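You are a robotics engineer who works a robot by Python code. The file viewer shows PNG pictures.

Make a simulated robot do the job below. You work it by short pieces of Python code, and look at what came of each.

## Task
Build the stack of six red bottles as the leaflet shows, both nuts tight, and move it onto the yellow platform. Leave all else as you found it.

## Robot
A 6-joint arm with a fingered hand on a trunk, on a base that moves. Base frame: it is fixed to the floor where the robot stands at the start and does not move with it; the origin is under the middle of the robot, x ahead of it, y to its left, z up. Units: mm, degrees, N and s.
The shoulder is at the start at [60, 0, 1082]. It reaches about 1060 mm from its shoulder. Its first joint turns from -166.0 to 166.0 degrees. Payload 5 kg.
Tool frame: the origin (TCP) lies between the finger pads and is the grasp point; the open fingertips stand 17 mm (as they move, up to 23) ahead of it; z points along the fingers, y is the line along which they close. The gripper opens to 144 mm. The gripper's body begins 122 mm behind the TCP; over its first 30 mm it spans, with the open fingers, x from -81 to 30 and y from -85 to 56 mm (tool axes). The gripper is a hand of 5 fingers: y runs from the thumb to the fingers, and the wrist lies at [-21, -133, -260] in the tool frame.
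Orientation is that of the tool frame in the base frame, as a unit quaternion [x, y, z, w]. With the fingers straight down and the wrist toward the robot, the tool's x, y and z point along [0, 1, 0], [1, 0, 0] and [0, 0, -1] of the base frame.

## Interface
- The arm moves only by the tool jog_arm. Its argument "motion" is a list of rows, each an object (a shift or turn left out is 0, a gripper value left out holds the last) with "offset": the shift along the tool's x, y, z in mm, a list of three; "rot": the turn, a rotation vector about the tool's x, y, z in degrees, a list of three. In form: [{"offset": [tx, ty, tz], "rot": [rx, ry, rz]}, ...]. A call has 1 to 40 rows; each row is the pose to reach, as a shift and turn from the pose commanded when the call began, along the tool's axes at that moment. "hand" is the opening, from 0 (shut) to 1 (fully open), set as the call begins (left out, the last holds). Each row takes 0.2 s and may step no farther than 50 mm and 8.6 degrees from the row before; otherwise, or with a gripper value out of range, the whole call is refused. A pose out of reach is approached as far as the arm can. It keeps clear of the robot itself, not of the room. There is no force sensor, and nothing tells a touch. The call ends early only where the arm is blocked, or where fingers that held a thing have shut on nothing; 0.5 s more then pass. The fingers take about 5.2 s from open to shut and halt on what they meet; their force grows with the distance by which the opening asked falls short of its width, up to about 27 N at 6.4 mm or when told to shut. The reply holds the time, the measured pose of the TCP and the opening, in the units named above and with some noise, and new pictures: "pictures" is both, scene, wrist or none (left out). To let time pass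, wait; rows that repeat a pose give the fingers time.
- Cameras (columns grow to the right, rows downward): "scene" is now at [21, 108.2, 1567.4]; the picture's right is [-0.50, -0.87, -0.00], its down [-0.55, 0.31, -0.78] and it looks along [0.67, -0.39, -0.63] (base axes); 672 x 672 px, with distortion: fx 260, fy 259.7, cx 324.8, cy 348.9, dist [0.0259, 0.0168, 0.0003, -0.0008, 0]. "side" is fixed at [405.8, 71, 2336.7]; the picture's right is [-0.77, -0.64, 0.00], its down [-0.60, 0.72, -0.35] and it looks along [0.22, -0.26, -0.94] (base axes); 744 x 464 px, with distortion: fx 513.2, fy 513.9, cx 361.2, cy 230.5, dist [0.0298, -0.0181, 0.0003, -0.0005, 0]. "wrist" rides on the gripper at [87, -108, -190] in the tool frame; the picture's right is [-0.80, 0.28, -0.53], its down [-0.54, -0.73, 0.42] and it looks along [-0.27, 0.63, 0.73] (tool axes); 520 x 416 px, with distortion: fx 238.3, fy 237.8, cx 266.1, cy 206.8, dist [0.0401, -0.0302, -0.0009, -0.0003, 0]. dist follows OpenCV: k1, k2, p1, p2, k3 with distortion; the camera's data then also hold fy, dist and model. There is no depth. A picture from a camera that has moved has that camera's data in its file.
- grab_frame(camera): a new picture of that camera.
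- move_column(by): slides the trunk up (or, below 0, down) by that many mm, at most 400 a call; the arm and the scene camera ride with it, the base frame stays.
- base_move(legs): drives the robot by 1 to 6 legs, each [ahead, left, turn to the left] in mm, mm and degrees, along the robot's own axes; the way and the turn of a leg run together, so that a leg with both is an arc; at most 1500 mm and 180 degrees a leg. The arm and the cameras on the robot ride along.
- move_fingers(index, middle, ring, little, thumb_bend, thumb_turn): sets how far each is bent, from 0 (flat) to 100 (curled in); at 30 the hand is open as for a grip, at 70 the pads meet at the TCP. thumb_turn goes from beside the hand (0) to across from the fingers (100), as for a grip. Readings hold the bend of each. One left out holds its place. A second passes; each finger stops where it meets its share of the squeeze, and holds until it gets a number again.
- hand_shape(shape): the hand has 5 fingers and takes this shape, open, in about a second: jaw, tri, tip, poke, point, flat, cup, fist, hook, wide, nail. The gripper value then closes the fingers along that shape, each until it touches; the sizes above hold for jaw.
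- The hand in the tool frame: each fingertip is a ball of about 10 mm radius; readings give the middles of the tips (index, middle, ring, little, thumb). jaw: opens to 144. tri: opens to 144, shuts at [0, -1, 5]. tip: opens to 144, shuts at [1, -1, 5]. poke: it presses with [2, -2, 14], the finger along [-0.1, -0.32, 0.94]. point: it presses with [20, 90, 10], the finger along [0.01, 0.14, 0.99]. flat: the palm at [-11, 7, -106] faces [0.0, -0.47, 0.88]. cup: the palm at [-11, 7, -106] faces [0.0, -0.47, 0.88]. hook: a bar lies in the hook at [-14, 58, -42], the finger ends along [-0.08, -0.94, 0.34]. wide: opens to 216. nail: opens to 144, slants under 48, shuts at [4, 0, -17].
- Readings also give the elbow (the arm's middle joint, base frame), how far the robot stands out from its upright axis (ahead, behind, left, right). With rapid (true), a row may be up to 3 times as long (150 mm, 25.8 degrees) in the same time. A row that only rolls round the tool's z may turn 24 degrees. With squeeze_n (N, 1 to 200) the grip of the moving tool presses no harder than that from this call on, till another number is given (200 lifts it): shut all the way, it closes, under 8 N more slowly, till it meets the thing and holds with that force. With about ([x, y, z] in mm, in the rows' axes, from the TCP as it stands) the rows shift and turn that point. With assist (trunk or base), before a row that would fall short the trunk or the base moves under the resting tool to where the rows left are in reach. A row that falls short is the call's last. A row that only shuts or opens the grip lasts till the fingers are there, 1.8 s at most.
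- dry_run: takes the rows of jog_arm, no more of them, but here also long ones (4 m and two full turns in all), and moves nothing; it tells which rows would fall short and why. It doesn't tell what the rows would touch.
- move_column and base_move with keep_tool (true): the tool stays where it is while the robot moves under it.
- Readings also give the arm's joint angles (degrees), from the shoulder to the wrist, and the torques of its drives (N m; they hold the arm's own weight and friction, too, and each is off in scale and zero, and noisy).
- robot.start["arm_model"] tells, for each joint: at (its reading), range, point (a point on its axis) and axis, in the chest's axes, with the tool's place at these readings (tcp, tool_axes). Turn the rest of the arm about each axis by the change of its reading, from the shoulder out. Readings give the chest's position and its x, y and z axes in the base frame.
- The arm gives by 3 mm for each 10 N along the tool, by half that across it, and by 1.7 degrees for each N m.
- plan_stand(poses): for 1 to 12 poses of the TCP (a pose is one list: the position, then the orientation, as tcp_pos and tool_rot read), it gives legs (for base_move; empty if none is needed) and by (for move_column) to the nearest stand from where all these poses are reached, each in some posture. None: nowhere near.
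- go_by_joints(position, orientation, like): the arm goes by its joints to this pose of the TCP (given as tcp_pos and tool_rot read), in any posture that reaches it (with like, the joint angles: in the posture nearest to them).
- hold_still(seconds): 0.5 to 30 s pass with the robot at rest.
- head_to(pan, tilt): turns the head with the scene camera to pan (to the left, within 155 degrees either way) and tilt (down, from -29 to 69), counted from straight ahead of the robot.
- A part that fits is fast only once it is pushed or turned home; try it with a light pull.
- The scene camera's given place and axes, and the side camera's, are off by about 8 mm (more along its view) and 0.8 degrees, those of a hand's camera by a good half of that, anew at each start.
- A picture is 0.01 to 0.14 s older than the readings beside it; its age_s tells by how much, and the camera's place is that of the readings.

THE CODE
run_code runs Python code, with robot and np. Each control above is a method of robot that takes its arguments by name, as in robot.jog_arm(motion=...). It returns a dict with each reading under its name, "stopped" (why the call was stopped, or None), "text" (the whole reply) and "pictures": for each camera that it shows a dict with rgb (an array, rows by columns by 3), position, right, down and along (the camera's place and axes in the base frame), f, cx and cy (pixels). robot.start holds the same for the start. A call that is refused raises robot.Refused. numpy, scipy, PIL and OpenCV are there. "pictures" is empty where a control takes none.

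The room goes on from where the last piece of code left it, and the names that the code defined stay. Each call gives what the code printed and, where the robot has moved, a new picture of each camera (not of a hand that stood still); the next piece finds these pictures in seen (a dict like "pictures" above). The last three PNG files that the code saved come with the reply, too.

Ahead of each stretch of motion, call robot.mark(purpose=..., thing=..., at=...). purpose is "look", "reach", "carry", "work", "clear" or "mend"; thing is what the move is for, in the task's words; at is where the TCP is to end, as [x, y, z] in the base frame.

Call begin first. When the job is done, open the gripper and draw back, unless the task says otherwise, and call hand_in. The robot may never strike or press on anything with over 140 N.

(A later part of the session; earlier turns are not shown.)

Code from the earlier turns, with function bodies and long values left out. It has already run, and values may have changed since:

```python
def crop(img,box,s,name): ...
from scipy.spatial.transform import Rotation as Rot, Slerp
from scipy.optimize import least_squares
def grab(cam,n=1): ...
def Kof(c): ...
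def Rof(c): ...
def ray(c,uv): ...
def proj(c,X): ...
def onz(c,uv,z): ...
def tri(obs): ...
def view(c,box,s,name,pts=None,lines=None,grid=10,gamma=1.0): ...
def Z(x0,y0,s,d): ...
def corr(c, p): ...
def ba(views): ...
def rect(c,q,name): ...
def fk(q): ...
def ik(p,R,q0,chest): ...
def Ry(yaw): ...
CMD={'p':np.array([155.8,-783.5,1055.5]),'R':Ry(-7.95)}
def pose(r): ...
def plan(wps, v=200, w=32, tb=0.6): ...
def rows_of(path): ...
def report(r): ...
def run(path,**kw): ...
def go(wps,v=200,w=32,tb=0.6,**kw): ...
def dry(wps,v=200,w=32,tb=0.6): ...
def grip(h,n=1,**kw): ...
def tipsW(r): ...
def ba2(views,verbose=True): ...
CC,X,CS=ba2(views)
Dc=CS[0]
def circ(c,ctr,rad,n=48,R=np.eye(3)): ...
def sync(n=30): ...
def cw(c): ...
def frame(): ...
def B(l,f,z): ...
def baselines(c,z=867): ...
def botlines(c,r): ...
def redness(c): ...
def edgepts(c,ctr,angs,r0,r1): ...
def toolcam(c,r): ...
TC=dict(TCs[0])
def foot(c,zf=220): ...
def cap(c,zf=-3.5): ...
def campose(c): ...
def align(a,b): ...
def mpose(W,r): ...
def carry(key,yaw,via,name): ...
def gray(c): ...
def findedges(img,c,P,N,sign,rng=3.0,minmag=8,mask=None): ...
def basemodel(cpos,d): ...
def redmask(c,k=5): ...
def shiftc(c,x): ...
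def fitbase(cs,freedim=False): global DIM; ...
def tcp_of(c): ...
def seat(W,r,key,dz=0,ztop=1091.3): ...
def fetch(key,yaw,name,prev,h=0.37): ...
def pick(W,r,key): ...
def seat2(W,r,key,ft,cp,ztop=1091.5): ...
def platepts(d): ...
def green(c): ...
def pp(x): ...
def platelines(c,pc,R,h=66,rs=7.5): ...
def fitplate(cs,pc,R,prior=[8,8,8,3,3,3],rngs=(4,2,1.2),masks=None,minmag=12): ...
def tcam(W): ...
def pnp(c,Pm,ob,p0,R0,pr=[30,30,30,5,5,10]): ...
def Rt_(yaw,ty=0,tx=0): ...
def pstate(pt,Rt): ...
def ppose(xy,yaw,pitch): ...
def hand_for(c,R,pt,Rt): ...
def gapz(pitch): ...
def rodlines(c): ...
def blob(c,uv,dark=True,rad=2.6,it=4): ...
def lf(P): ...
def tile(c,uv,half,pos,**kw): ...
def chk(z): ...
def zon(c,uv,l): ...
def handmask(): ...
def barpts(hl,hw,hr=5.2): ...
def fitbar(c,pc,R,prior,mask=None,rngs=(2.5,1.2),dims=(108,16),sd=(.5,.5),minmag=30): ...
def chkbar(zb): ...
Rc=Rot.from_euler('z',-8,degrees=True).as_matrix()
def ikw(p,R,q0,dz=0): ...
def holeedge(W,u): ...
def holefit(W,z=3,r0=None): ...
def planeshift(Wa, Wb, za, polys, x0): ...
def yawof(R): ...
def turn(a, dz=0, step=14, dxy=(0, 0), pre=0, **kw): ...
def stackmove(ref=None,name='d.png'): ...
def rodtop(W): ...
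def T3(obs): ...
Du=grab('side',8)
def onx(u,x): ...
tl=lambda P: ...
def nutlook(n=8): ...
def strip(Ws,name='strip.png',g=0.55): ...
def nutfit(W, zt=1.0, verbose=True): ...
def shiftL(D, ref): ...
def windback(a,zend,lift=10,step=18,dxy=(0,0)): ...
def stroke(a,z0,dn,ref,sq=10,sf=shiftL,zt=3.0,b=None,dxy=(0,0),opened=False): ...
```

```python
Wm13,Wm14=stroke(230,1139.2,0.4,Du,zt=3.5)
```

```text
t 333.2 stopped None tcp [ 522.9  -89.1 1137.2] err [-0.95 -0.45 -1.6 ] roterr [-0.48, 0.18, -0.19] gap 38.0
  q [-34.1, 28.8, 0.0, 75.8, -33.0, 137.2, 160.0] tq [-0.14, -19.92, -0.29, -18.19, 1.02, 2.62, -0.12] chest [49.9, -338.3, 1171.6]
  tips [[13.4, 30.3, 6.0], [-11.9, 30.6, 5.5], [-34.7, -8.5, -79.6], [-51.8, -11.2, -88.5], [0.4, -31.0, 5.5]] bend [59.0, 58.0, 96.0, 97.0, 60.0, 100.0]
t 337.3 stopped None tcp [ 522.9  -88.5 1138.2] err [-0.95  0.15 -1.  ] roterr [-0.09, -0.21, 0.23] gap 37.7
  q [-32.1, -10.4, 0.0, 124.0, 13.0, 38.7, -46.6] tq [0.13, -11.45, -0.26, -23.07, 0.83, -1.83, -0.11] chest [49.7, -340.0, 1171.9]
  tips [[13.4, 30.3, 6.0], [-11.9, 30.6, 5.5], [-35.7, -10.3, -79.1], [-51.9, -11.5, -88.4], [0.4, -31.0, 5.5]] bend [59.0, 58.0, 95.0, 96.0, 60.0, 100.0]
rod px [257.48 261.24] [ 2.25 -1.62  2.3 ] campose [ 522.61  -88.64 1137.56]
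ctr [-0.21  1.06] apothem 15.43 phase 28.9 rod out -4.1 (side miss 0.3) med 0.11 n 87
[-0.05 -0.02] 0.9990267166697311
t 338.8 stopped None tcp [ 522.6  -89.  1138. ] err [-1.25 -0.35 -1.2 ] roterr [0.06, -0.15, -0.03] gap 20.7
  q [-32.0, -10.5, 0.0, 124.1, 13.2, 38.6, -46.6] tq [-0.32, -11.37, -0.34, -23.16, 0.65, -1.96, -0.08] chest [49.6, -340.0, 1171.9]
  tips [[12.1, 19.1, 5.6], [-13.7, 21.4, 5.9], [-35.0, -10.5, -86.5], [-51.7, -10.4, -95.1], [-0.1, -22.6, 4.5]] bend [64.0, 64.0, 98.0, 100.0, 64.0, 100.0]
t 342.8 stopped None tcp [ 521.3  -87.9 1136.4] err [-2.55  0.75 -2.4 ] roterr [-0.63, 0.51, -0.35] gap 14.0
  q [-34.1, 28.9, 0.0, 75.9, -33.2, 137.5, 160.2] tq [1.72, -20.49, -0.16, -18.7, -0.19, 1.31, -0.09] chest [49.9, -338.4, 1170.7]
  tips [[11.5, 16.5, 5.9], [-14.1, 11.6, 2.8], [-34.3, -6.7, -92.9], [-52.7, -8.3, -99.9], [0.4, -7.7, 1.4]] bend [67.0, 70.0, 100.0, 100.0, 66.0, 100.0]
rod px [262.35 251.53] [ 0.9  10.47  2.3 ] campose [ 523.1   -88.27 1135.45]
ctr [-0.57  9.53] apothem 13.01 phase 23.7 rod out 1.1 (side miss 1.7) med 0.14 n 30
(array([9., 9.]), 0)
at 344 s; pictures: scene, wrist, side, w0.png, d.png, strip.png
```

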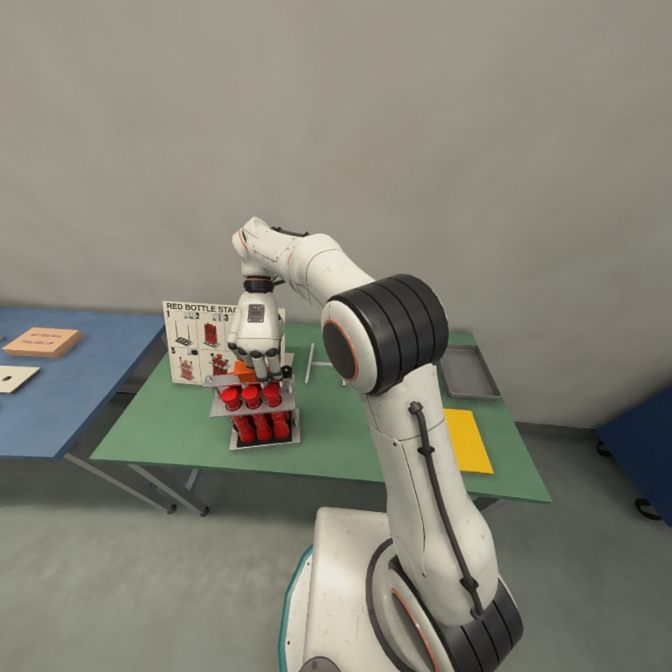

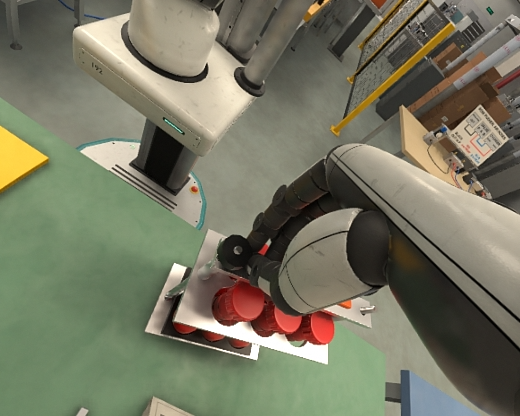

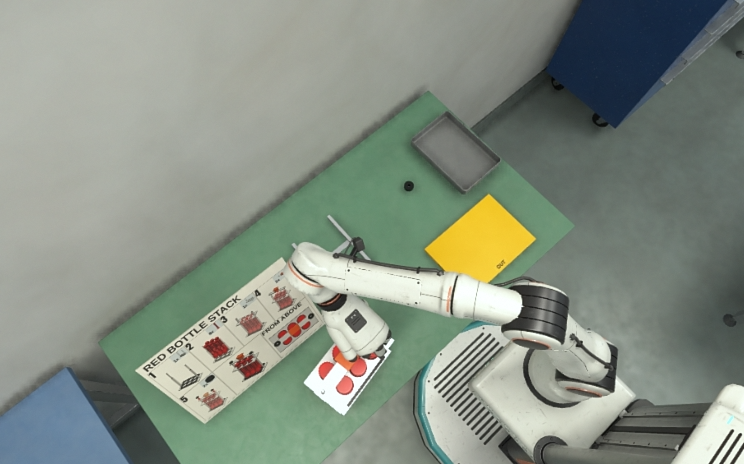

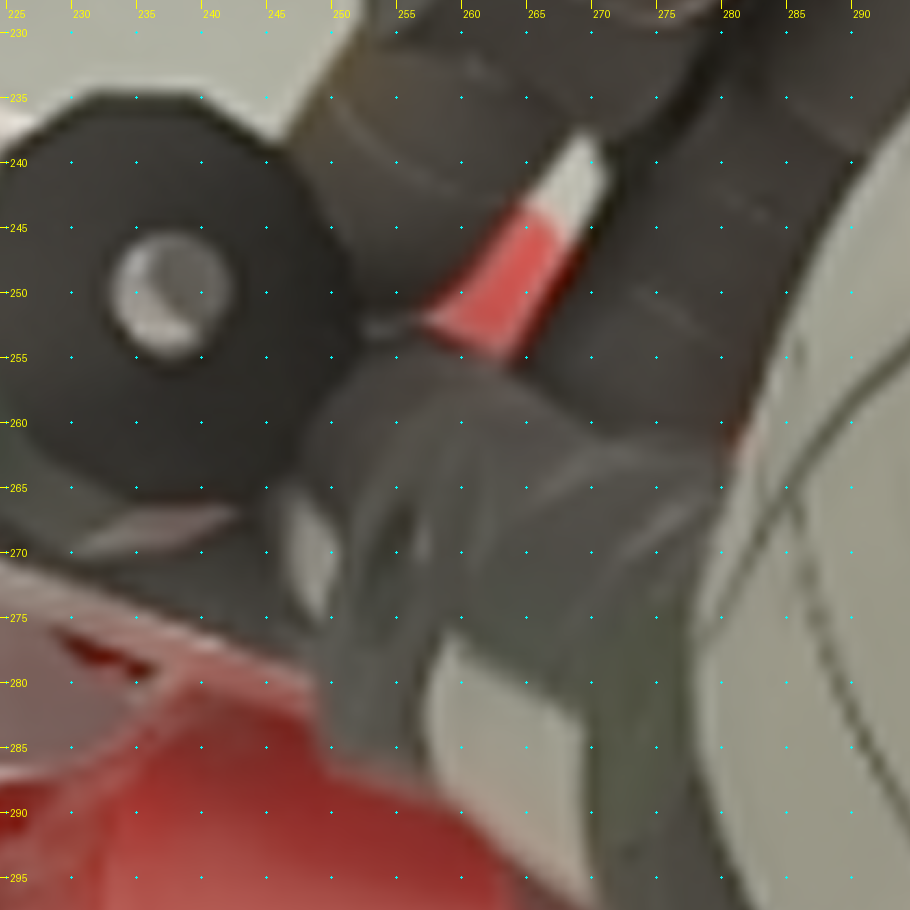

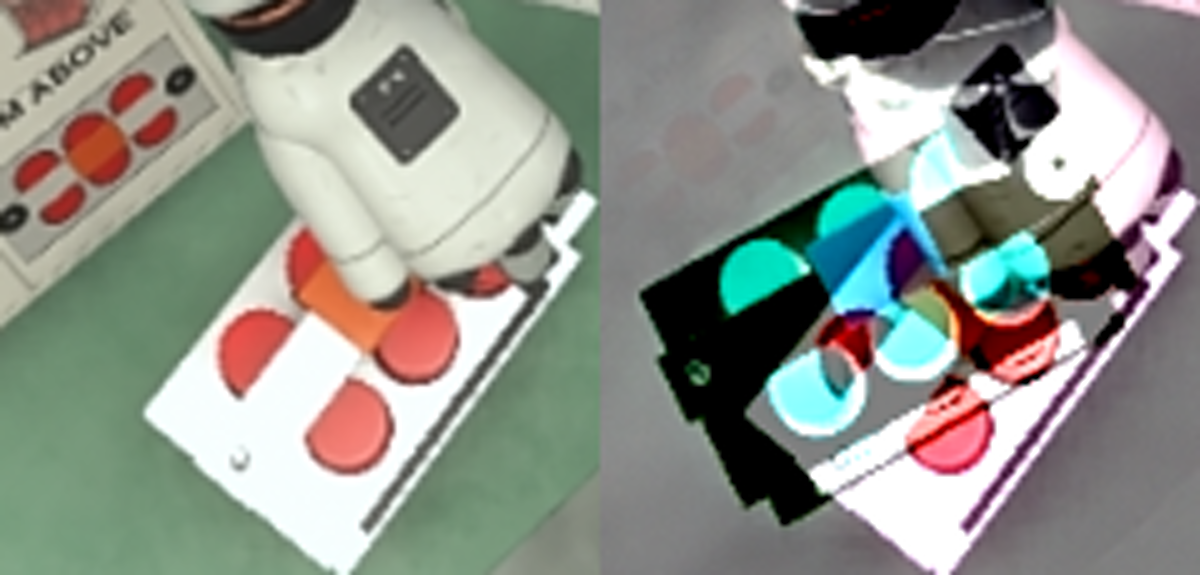

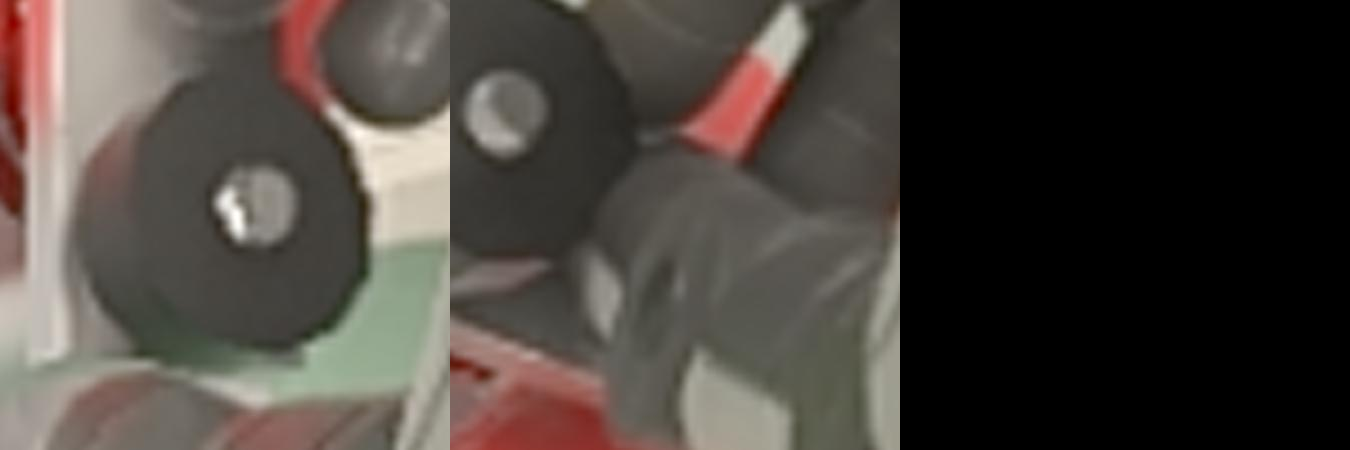

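```python
W=grab('wrist',8);S=grab('scene',10);D=grab('side',8);Wt,St,Dt=W,S,D
view(W,(135,190,395,380),4.5,'w.png',grid=10,gamma=0.8)
view(S,(190,325,315,460),8,'s.png',grid=10,gamma=0.8)
view(D,(295,310,410,425),8,'d.png',grid=10)
```

```text
at 344 s; pictures: w.png, s.png, d.png
```

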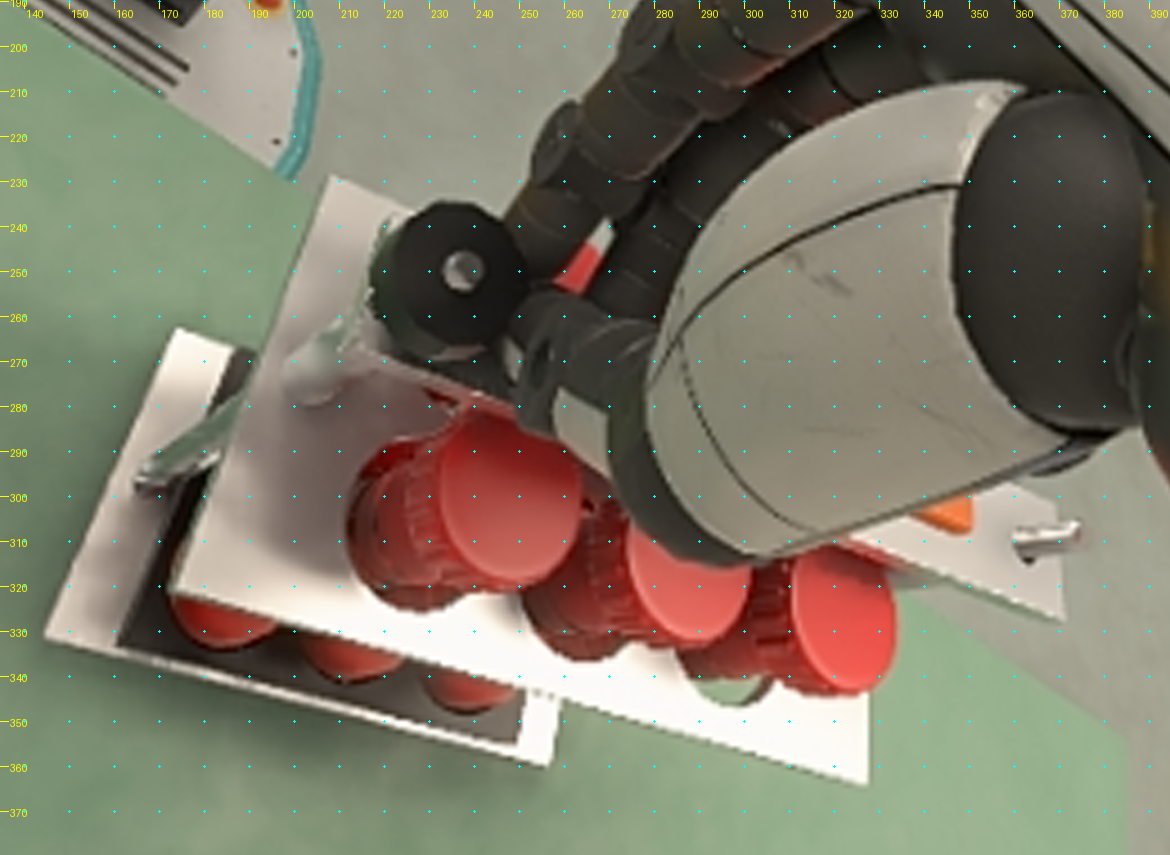

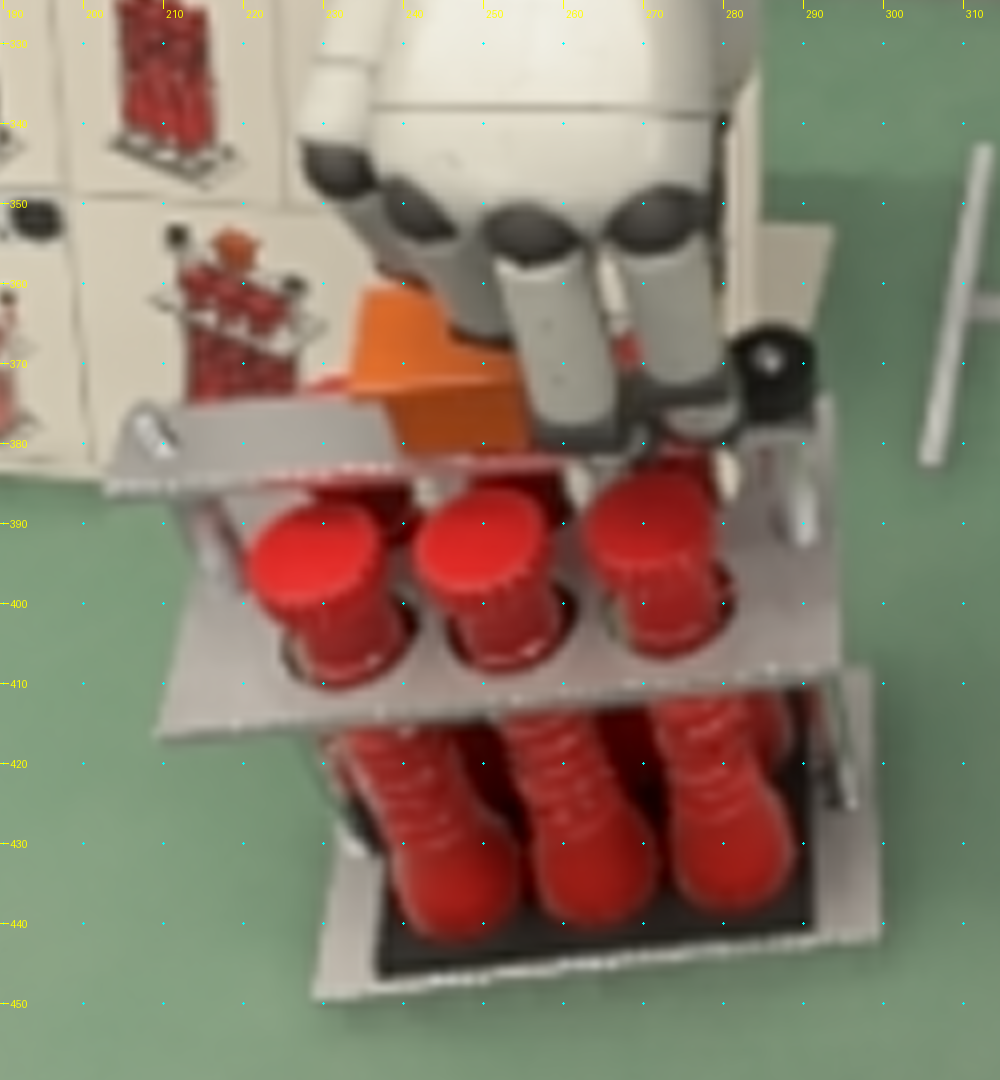

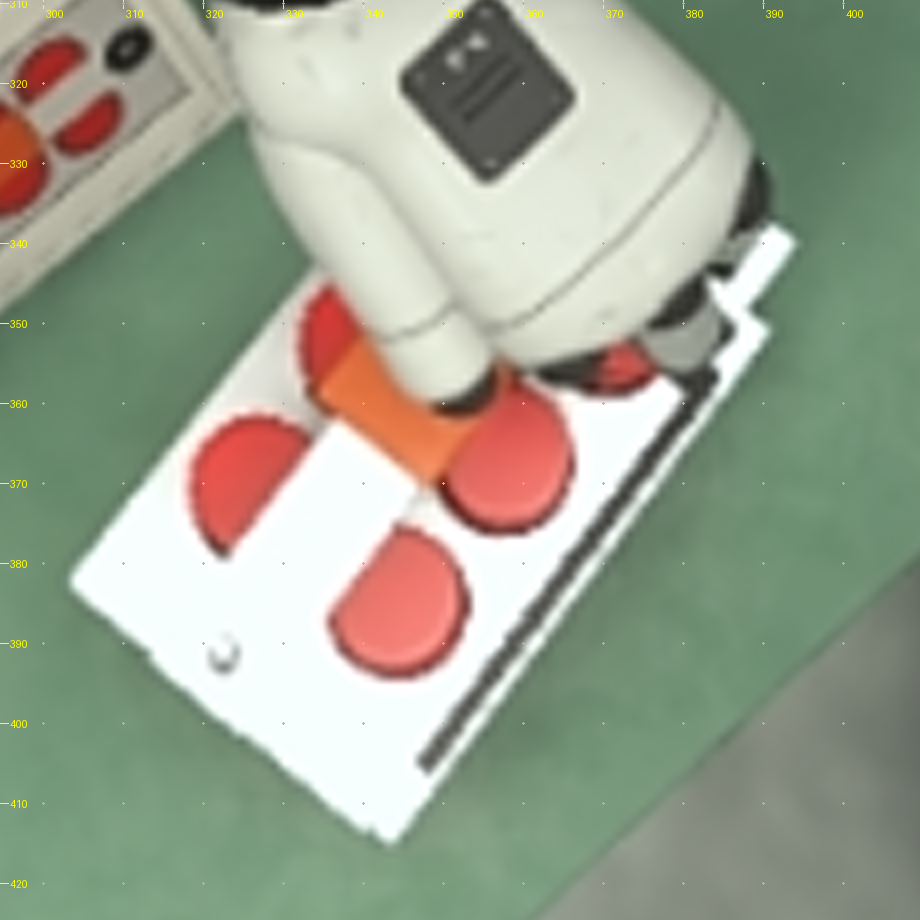

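```python
MP={'bNR':(-108,-59,7),'bFR':(-108,59,7),'bFL':(108,59,7),'bNL':(108,-59,7),'pNR':(-108,-57.2,196),'pFR':(-108,57.2,196),'pFL':(108,57.2,196),'pNL':(108,-57.2,196),'rR':(-94,0,287.6),'rL':(94,0,287.6),'aFL':(108,16,269.5),'aNL':(108,-16,269.5),'aFR':(-108,16,269.5),'aNR':(-108,-16,269.5),'hNL':(25,-20.5,311),'hFL':(25,20.5,311),'hNR':(-25,-20.5,311),'hFR':(-25,20.5,311)}
def SP(x,k):
    l,f,z=MP[k] if isinstance(k,str) else k
    return x[:3]+Rot.from_euler('ZYX',x[3:6],degrees=True).apply([f,l,z])
def stackfit(obs,x0):
    f=lambda x:np.concatenate([proj(c,SP(x,k))-u for c,d in obs for k,u in d.items()])
    s=least_squares(f,x0,loss='soft_l1',f_scale=.5);print('pose',np.round(s.x,2).tolist(),'rms',round(s.fun.std(),2));return s.x
c=cw(Wt);Sc=corr(St,CC['scene'])
obs=[(c,dict(bNR=(174,262.3),bFR=(144.7,330.5),bFL=(257.3,358.3),pNR=(208,228.5),pFR=(173.3,320.7),pFL=(327.6,363.7),rR=(238.8,248.8),rL=(373.5,308),aFL=(371,326.5))),
(Sc,dict(bNL=(228.8,448.7),bNR=(299.7,441.3),bFR=(298.5,408),pNL=(209.3,416.2),pNR=(294.8,407.3),rR=(286,368.8),aNL=(202.8,385.2),hNL=(233.3,373.3),hFL=(235.3,361))),
(Dc,dict(pFL=(303.2,382.2),bNL=(343.3,415),pNR=(393.8,340),bNR=(390.5,351),hFL=(334.3,358.7),hNL=(348.3,370)))]
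xs=stackfit(obs,[520,-10,850,3,0,0]);pw,Rw=campose(Wt)
for k in MP: print(k,np.round(SP(xs,k),1).tolist(),'tool',np.round(Rw.T@(SP(xs,k)-pw),1).tolist())
print(CMD['p'],yawof(CMD['R']))
print(robot.dry_run(motion=[{'offset':[0,0,0]}])['text'])
```

```text
pose [518.13, -19.19, 847.98, 3.25, 0.18, -0.02] rms 0.67
bNR [465.4, -130.4, 855.2] tool [45.3, 52.4, 280.9]
bFR [583.2, -123.7, 854.8] tool [27.8, -64.3, 280.7]
bFL [570.9, 92.0, 854.7] tool [-185.8, -32.3, 279.3]
bNL [453.1, 85.3, 855.1] tool [-168.3, 84.4, 279.5]
pNR [467.8, -130.1, 1044.2] tool [46.2, 50.8, 91.9]
pFR [582.0, -123.7, 1043.8] tool [29.3, -62.3, 91.7]
pFL [569.7, 92.0, 1043.8] tool [-184.3, -30.4, 90.3]
pNL [455.5, 85.5, 1044.1] tool [-167.4, 82.8, 90.5]
rR [524.4, -112.9, 1135.6] tool [24.5, -3.6, 0.1]
rL [513.7, 74.8, 1135.5] tool [-161.4, 24.2, -1.1]
aFL [528.8, 89.7, 1117.4] tool [-177.7, 10.4, 16.9]
aNL [496.9, 87.9, 1117.5] tool [-173.0, 42.1, 17.0]
aFR [541.1, -126.0, 1117.5] tool [35.9, -21.5, 18.2]
aNR [509.1, -127.8, 1117.6] tool [40.6, 10.1, 18.3]
hNL [497.2, 4.8, 1159.0] tool [-90.0, 34.3, -24.0]
hFL [538.2, 7.1, 1158.9] tool [-96.1, -6.3, -24.1]
hNR [500.1, -45.1, 1159.1] tool [-40.5, 26.9, -23.7]
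hFR [541.0, -42.8, 1158.9] tool [-46.6, -13.7, -23.8]
[ 523.85  -88.65 1138.8 ] 175.00000000000017
every row is in reach
fingertips at the last pose, as now bent (base frame): [[507.0, -98.0, 1132.0], [514.0, -74.0, 1134.0], [532.0, -53.0, 1230.0], [536.0, -35.0, 1237.0], [530.0, -89.0, 1136.0]]
at 344 s; pictures: scene, wrist, side
```

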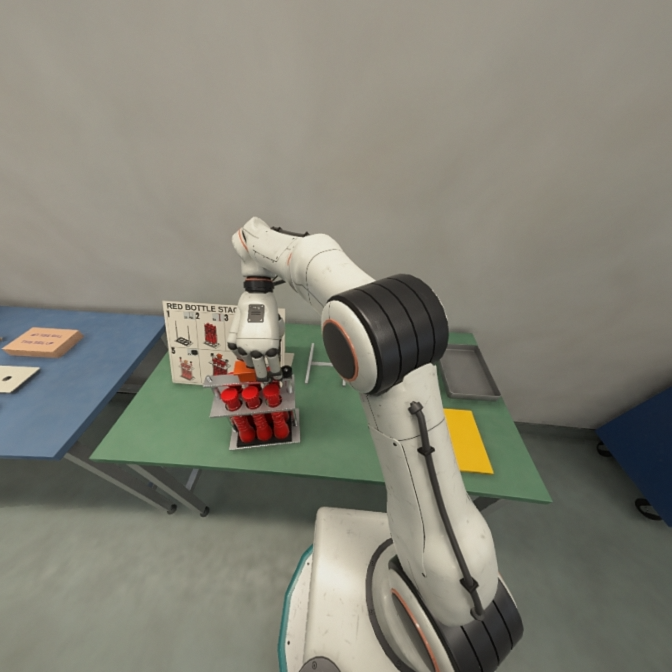

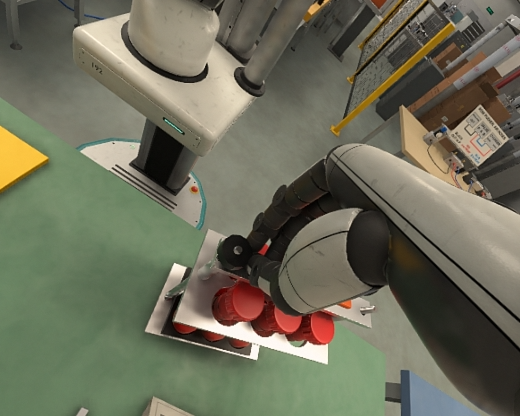

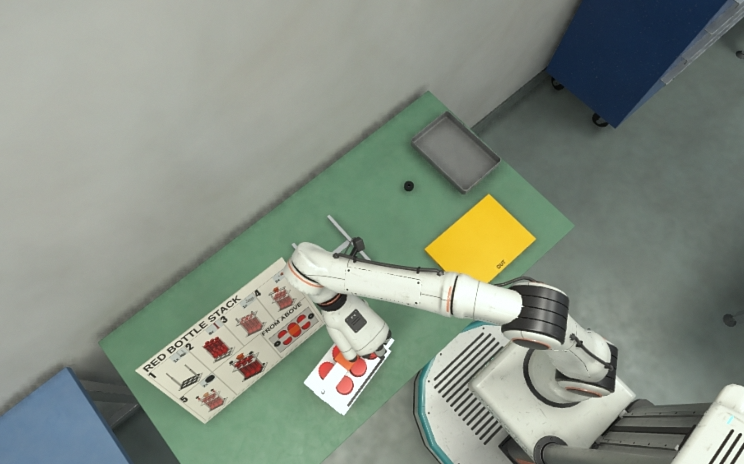

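```python
W=grab('wrist',16);Wt=W;c=cw(W)
view(W,(205,225,265,285),16,'w.png',grid=5,gamma=0.55)
view(W,(345,290,390,335),20,'w2.png',grid=5,gamma=0.9)
S=grab('scene',20);view(S,(272,358,302,388),30,'s.png',grid=5,gamma=0.7)
```

```text
at 344 s; pictures: w.png, w2.png, s.png
```

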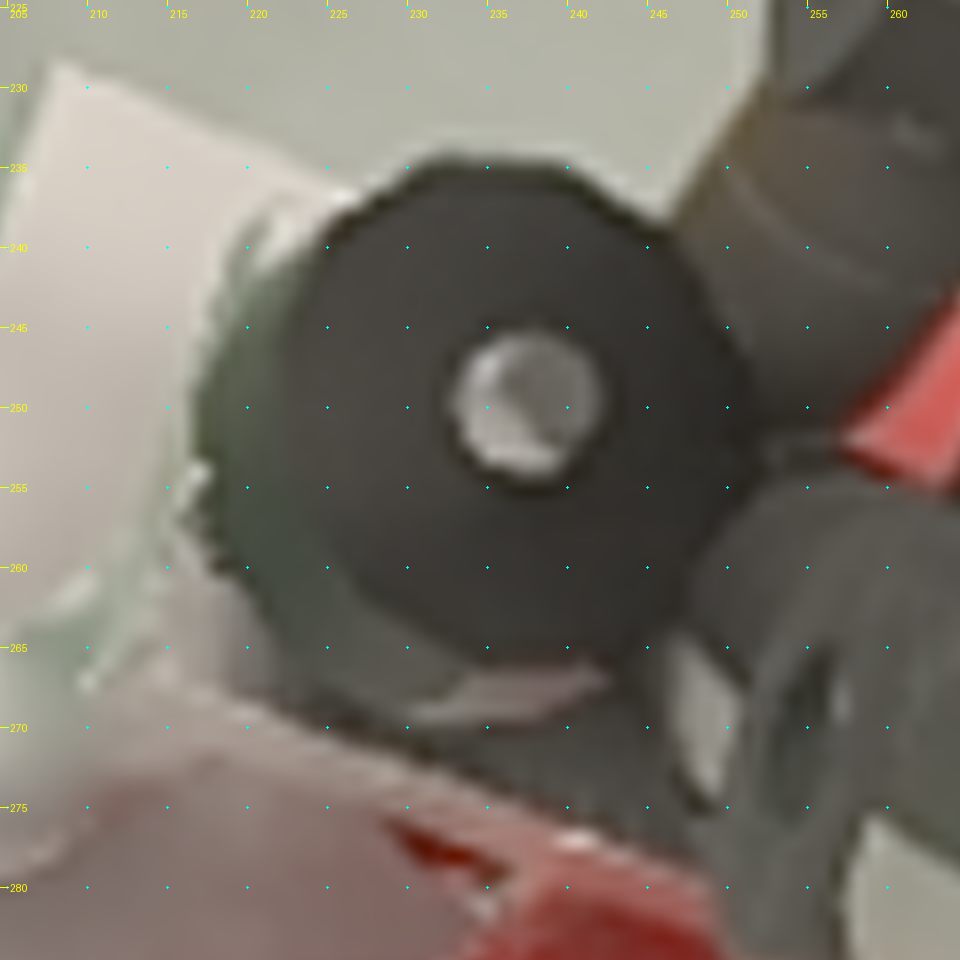

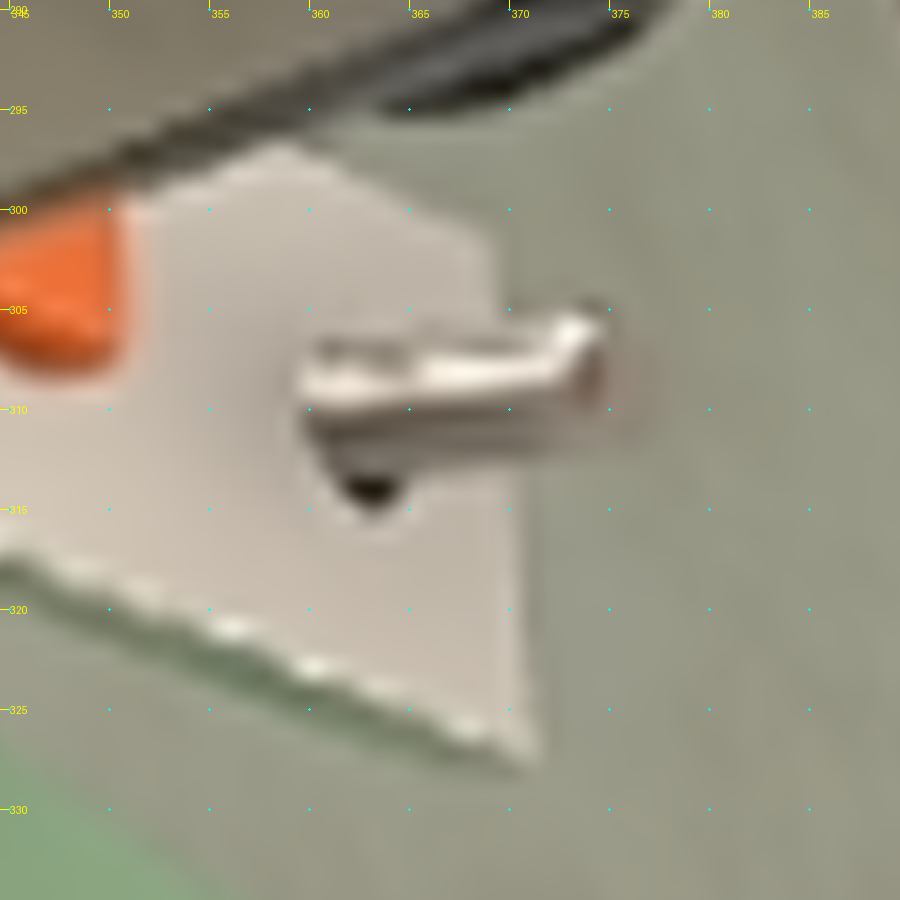

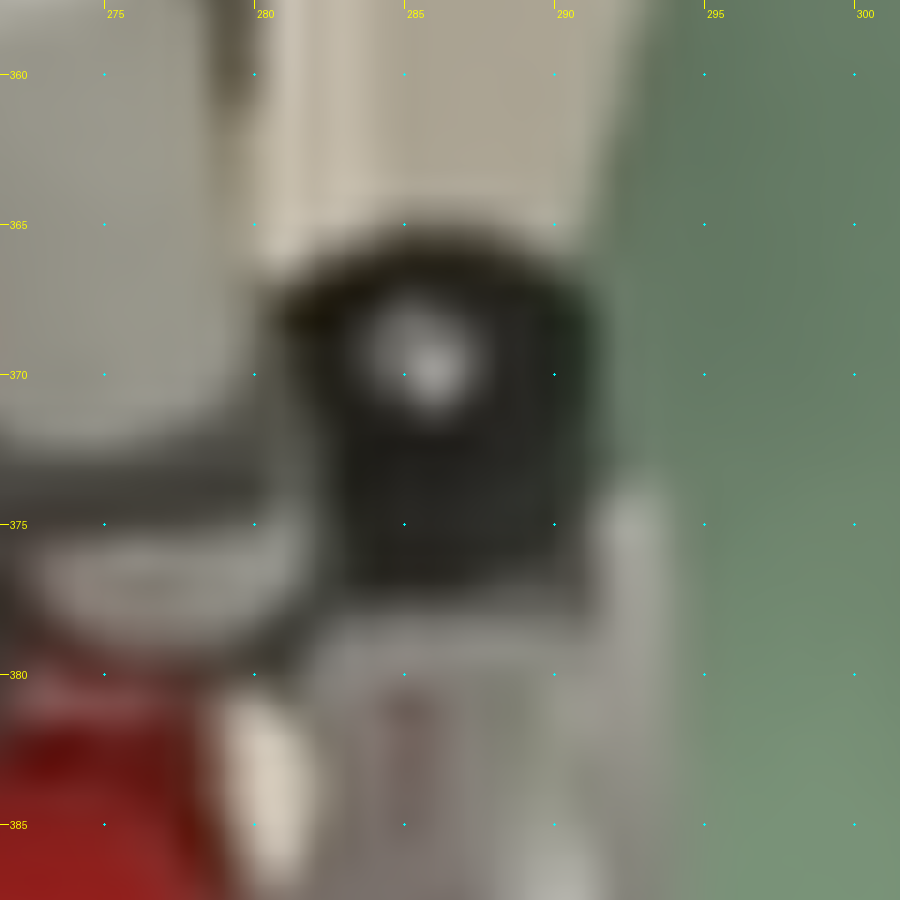

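```python
def zon(u,cxy):
    d=ray(TC,u);o=TC['position'];t=((np.array(cxy[:2])-o[:2])@d[:2])/(d[:2]@d[:2]);P=o+t*d;return round(P[2],1),round(np.linalg.norm(P[:2]-cxy[:2]),1)
b=onz(TC,(362.2,310.0),17);print('L base',b,'top z',zon((375.4,308.2),b))
_rt=rodtop
rodtop=lambda W:np.array([237.5,250.])
cN,ph,_=nutfit(Wt,4.5);rodtop=_rt
print('R rod top z',zon((239.0,248.9),cN))
for z in (15,16,17,18): print(z,[round(np.linalg.norm(onz(TC,u,z)[:2]-cN[:2]),1) for u in ((231,269.9),(222.5,266.8),(217.3,257),(216.7,250),(237.5,269.8))])
for z in (16,17,18,19,20):
    a,b_=onz(TC,(224,270.3),z),onz(TC,(245,278),z);t=(b_-a)/np.linalg.norm(b_-a);print(z,'far edge dist',round(np.cross(t,cN-a)[2],1),'end',round((onz(TC,(214.2,266.3),z)-cN)@t,1))
print(np.linalg.norm(onz(TC,(369,301.5),17)-onz(TC,(371.5,327.5),17)))
view(Wt,(205,225,265,285),16,'w.png',grid=0,gamma=0.55,lines=[[proj(TC,cN+[16.05*np.cos(a),16.05*np.sin(a),dz]) for a in np.radians(ph+np.arange(0,361,30))] for dz in (0,12)])
```

```text
L base [-161.26   24.68   17.  ] top z (np.float64(-2.1), np.float64(0.2))
ctr [25.07 -1.48] apothem 15.71 phase 14.1 rod out 0.4 (side miss 0.1) med 0.10 n 99
R rod top z (np.float64(0.8), np.float64(0.0))
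15 [np.float64(16.7), np.float64(17.6), np.float64(16.6), np.float64(16.6), np.float64(16.9)]
16 [np.float64(16.4), np.float64(17.1), np.float64(16.1), np.float64(16.2), np.float64(16.8)]
17 [np.float64(16.1), np.float64(16.6), np.float64(15.7), np.float64(15.9), np.float64(16.8)]
18 [np.float64(15.8), np.float64(16.2), np.float64(15.2), np.float64(15.5), np.float64(16.7)]
16 far edge dist -18.7 end -13.7
17 far edge dist -18.4 end -13.4
18 far edge dist -18.0 end -13.1
19 far edge dist -17.7 end -12.8
20 far edge dist -17.3 end -12.5
31.171525602460733
at 344 s; pictures: w.png
```

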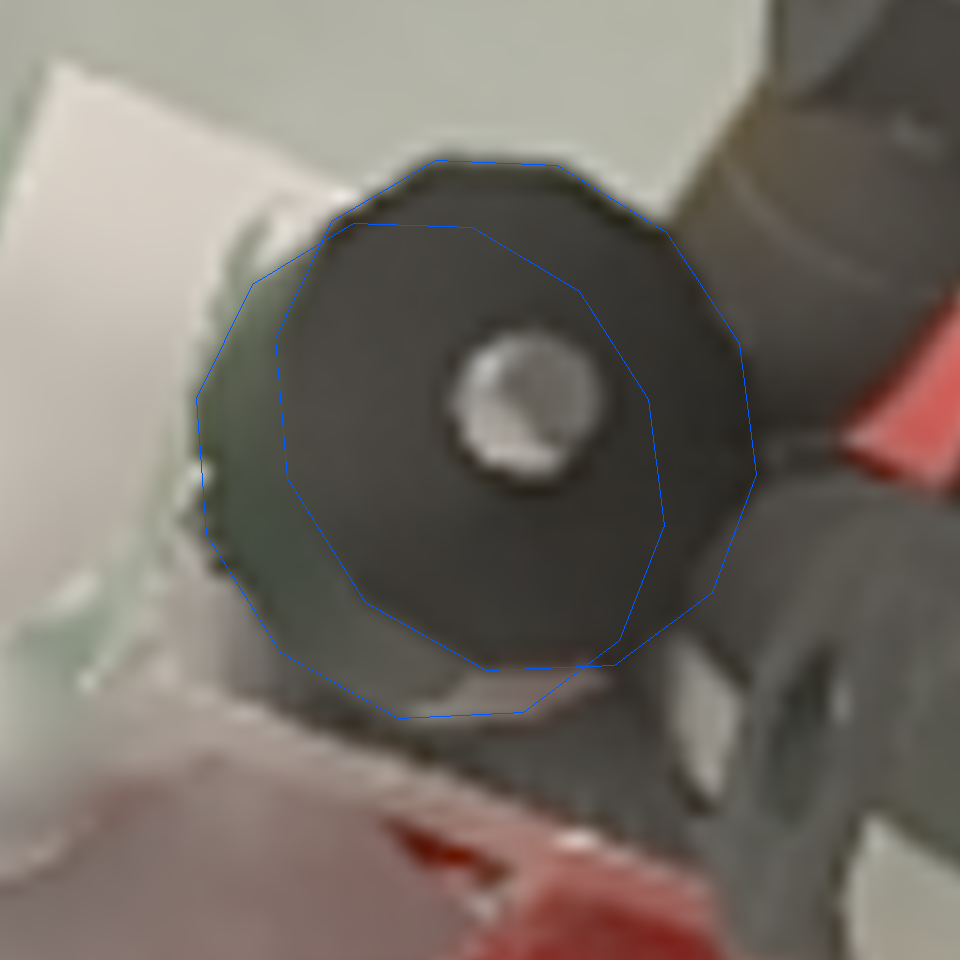

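```python
def qtable(p,y0,y1):
    ys=np.arange(y0,y1+1,5.);i0=np.argmin(abs(ys-20));Q=np.zeros((len(ys),7));E=np.zeros(len(ys))
    for rng in (range(i0,len(ys)),range(i0,-1,-1)):
        q=np.array([-45,0,0,110,-28,40,18.])
        for i in rng: q,E[i]=ikw(p,Ry(ys[i]),q,90);Q[i]=q
    return ys,Q,E
def dynerr(p,ys,Q,sig=0.12,w=80):
    Q2=np.gradient(np.gradient(Q,ys,axis=0),ys,axis=0)
    return np.array([Rc@(fk(q+.5*sig**2*w**2*q2)[0]-fk(q)[0]) for q,q2 in zip(Q,Q2)])
pR=SP(xs,'rR');pL=SP(xs,'rL');TAB={}
for nm,p,(a,b) in (('R',pR,(-195,145)),('L',pL,(-130,155))):
    ys,Q,E=qtable(p,a,b);e=dynerr(p,ys,Q);TAB[nm]=(ys,Q,E,e);print(nm,p)
    for i in range(0,len(ys),3): print('  ',ys[i],np.round(Q[i]).astype(int).tolist(),round(E[i],1),np.round(e[i],1).tolist())
```

```text
R [ 524.38 -112.87 1135.62]
   -195.0 [-30, 25, 0, 81, -25, 130, 169] 0.0 [-0.1, -0.5, -0.3]
   -180.0 [-33, 27, 0, 78, -38, 139, 152] 0.0 [-0.2, -0.9, -0.5]
   -165.0 [-36, 28, 0, 76, -49, 144, 136] 0.0 [-0.0, -0.5, -0.6]
   -150.0 [-39, 28, 0, 77, -58, 146, 123] 0.0 [0.0, -0.2, -0.7]
   -135.0 [-43, 27, 0, 79, -63, 144, 113] 0.0 [-0.0, -0.3, -0.5]
   -120.0 [-46, 24, 0, 83, -66, 137, 106] 0.0 [-0.0, -0.6, -0.2]
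   -105.0 [-49, 21, 0, 88, -67, 129, 101] 0.0 [0.1, -0.8, 0.1]
   -90.0 [-51, 17, 0, 93, -67, 119, 96] 0.0 [0.4, -0.9, 0.2]
   -75.0 [-53, 12, 0, 100, -66, 108, 91] 0.0 [0.7, -0.9, 0.3]
   -60.0 [-54, 6, 0, 106, -65, 97, 87] 0.0 [0.9, -0.8, 0.3]
   -45.0 [-54, 1, 0, 113, -64, 85, 81] 0.0 [0.9, -0.6, 0.1]
   -30.0 [-52, -4, 0, 118, -61, 73, 73] 0.0 [0.4, -0.4, -0.4]
   -15.0 [-49, -9, 0, 123, -56, 60, 62] 0.0 [-0.8, -0.0, -1.3]
   0.0 [-45, -13, 0, 126, -46, 47, 46] 0.0 [-3.2, 0.4, -2.7]
   15.0 [-39, -15, 0, 128, -28, 37, 20] 0.0 [-5.4, 0.2, -3.7]
   30.0 [-34, -14, 0, 128, -3, 34, -17] 0.0 [-4.4, -2.4, -3.7]
   45.0 [-28, -12, 0, 126, 16, 40, -53] 0.0 [-2.5, -3.1, -3.1]
   60.0 [-24, -8, 0, 122, 24, 51, -79] 0.0 [-1.3, -1.5, -1.8]
   75.0 [-22, -3, 0, 117, 24, 63, -99] 0.0 [-0.6, -0.4, -0.8]
   90.0 [-21, 3, 0, 111, 20, 75, -116] 0.0 [-0.4, 0.0, -0.3]
   105.0 [-21, 8, 0, 105, 13, 87, -131] 0.0 [-0.4, -0.0, -0.2]
   120.0 [-22, 13, 0, 98, 6, 99, -145] 0.0 [-0.4, -0.3, -0.2]
   135.0 [-24, 18, 0, 92, -4, 110, -160] 0.0 [-0.4, -0.7, -0.3]
L [ 513.72   74.83 1135.54]
   -130.0 [-57, 45, 0, 50, -75, 164, 104] 16.6 [0.3, 0.2, -0.2]
   -115.0 [-59, 45, 0, 50, -84, 164, 90] 10.5 [0.4, 0.5, -0.4]
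   -100.0 [-62, 44, 0, 51, -89, 161, 79] 0.0 [-0.9, -2.7, -0.4]
   -85.0 [-64, 39, 0, 60, -79, 141, 84] 0.0 [0.6, -2.9, 1.5]
   -70.0 [-66, 33, 0, 69, -73, 126, 84] 0.0 [1.2, -1.7, 1.0]
   -55.0 [-67, 27, 0, 78, -70, 111, 82] 0.0 [1.5, -1.1, 0.8]
   -40.0 [-68, 21, 0, 87, -67, 97, 79] 0.0 [1.5, -0.7, 0.5]
   -25.0 [-67, 16, 0, 94, -64, 84, 74] 0.0 [1.3, -0.4, 0.1]
   -10.0 [-66, 11, 0, 101, -59, 70, 67] 0.0 [0.6, -0.2, -0.5]
   5.0 [-63, 7, 0, 106, -53, 56, 56] 0.0 [-1.0, -0.1, -1.5]
   20.0 [-59, 4, 0, 109, -42, 44, 39] 0.0 [-3.3, -0.3, -2.7]
   35.0 [-55, 3, 0, 111, -23, 36, 12] 0.0 [-4.4, -1.4, -3.3]
   50.0 [-50, 3, 0, 110, 0, 35, -23] 0.0 [-2.4, -3.4, -3.3]
   65.0 [-46, 6, 0, 107, 16, 42, -55] 0.0 [-0.9, -3.0, -2.6]
   80.0 [-43, 10, 0, 102, 22, 53, -79] 0.0 [-0.4, -1.3, -1.5]
   95.0 [-42, 14, 0, 96, 21, 66, -98] 0.0 [-0.3, -0.2, -0.7]
   110.0 [-41, 20, 0, 89, 17, 80, -114] 0.0 [-0.2, 0.1, -0.3]
   125.0 [-41, 26, 0, 81, 10, 93, -130] 0.0 [-0.1, -0.1, -0.2]
   140.0 [-42, 32, 0, 72, 1, 108, -145] 0.0 [0.0, -0.7, -0.3]
   155.0 [-44, 37, 0, 63, -10, 122, -162] 0.0 [0.1, -0.6, -0.1]
at 344 s; pictures: none, as the robot has not moved
```

```python
def rollsteps(y0,y1,tab,tol=0.8,wmax=80):
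    ys,Q,E,e=TAB[tab];m=np.linalg.norm(e,axis=1);sg=np.sign(y1-y0);y=y0;o=[];k=0
    while sg*(y1-y)>1e-6:
        mm=np.interp(y+sg*np.arange(-5,21,5),ys,m).max();d=0.2*min(wmax,80*np.sqrt(tol/mm));k+=1
        d=min(d,5*k,max(4,0.6*abs(y1-y)),abs(y1-y));y+=sg*d;o.append(y)
    return np.array(o)
YAW={'y':-185.}
def roll(y1,tab,dz=0,dxy=(0,0),tol=0.8,wmax=80,**kw):
    y0=YAW['y'];o=rollsteps(y0,y1,tab,tol,wmax);p=CMD['p'].copy()
    r=run([(p+(y-y0)/(y1-y0)*np.array([*dxy,dz]),Ry(y)) for y in o],**kw);YAW['y']=y1;return r
def wind(y1,tab,pend,lift=10,tol=2.5,n0=2,n1=3,**kw):
    y0=YAW['y'];p=CMD['p'].copy();pend=np.array(pend,float);top=np.r_[pend[:2],p[2]+lift]
    a0=np.cumsum([3]+[8]*(n0-1));a1=np.cumsum([8]*(n1-2)+[3,0])
    pa=[]
    for i,a in enumerate(a0):
        k=(i+1)/n0;kz=min(1,k*(1.6 if n0>2 else 1));kx=np.clip((k-.35)/.65,0,1)
        pa.append((p+np.r_[(top-p)[:2]*kx,lift*kz],Ry(y0+a)))
    ys,Q,E,e=TAB[tab];m=np.linalg.norm(e,axis=1);y=y0+a0[-1];ye=y1-a1[-1];o=[]
    while y<ye:
        y+=0.2*min(90,80*np.sqrt(tol/np.interp(y+np.arange(-5,21,5),ys,m).max()));o.append(y)
    o=y0+a0[-1]+(np.array(o)-y0-a0[-1])*(ye-y0-a0[-1])/(o[-1]-y0-a0[-1])
    pa+=[(top,Ry(y)) for y in o]
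    for i,a in enumerate(a1): pa.append((top+(pend-top)*((i+1)/n1)**1.3,Ry(ye+a)))
    r=run(pa,**kw);YAW['y']=y1;return r
PR=CMD['p']+[-1,0.7,0]+CMD['R']@[25.9,-3.0,0];PR[2]=1137
robot.mark(purpose='mend',thing='first nut',at=[float(x) for x in PR])
r=grip(0.30,1)
r=wind(10,'R',PR+[0,0,18],lift=28,n0=6,n1=3)
W=grab('wrist',8);Du2=grab('side',8);view(W,(215,228,295,308),12,'w0.png',grid=5,gamma=0.6);view(Du2,(295,310,410,425),8,'d.png',grid=10);print(PR,campose(W)[0])
```

```text
t 345.1 stopped None tcp [ 523.8  -87.7 1137.7] err [-0.05  0.95 -1.1 ] roterr [-0.07, 0.25, -0.03] gap 40.8
  q [-34.0, 28.8, 0.0, 75.8, -33.0, 137.4, 159.5] tq [-0.1, -19.69, -0.19, -18.17, 1.08, 2.63, -0.09] chest [50.2, -338.7, 1170.8]
  tips [[12.3, 32.0, 6.7], [-12.3, 31.7, 6.5], [-34.9, -9.6, -79.7], [-51.9, -11.0, -88.1], [0.3, -32.8, 5.3]] bend [57.0, 58.0, 95.0, 96.0, 59.0, 100.0]
t 349.1 stopped None tcp [ 522.8 -114.4 1152.5] err [-0.78 -0.39 -2.5 ] roterr [-0.35, 0.29, -0.18] gap 40.8
  q [-41.7, -14.8, 0.0, 125.7, -35.0, 43.4, 27.5] tq [-0.08, -10.26, -0.2, -22.99, -1.08, -2.5, -0.08] chest [49.3, -339.4, 1172.5]
  tips [[12.3, 32.0, 6.7], [-12.3, 31.7, 6.5], [-34.9, -9.6, -79.7], [-51.1, -11.9, -88.0], [0.3, -32.8, 5.3]] bend [57.0, 58.0, 95.0, 96.0, 59.0, 100.0]
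[ 523.58 -114.01 1137.  ] [ 523.01 -114.04 1152.13]
at 349 s; pictures: scene, wrist, side, w0.png, d.png
```

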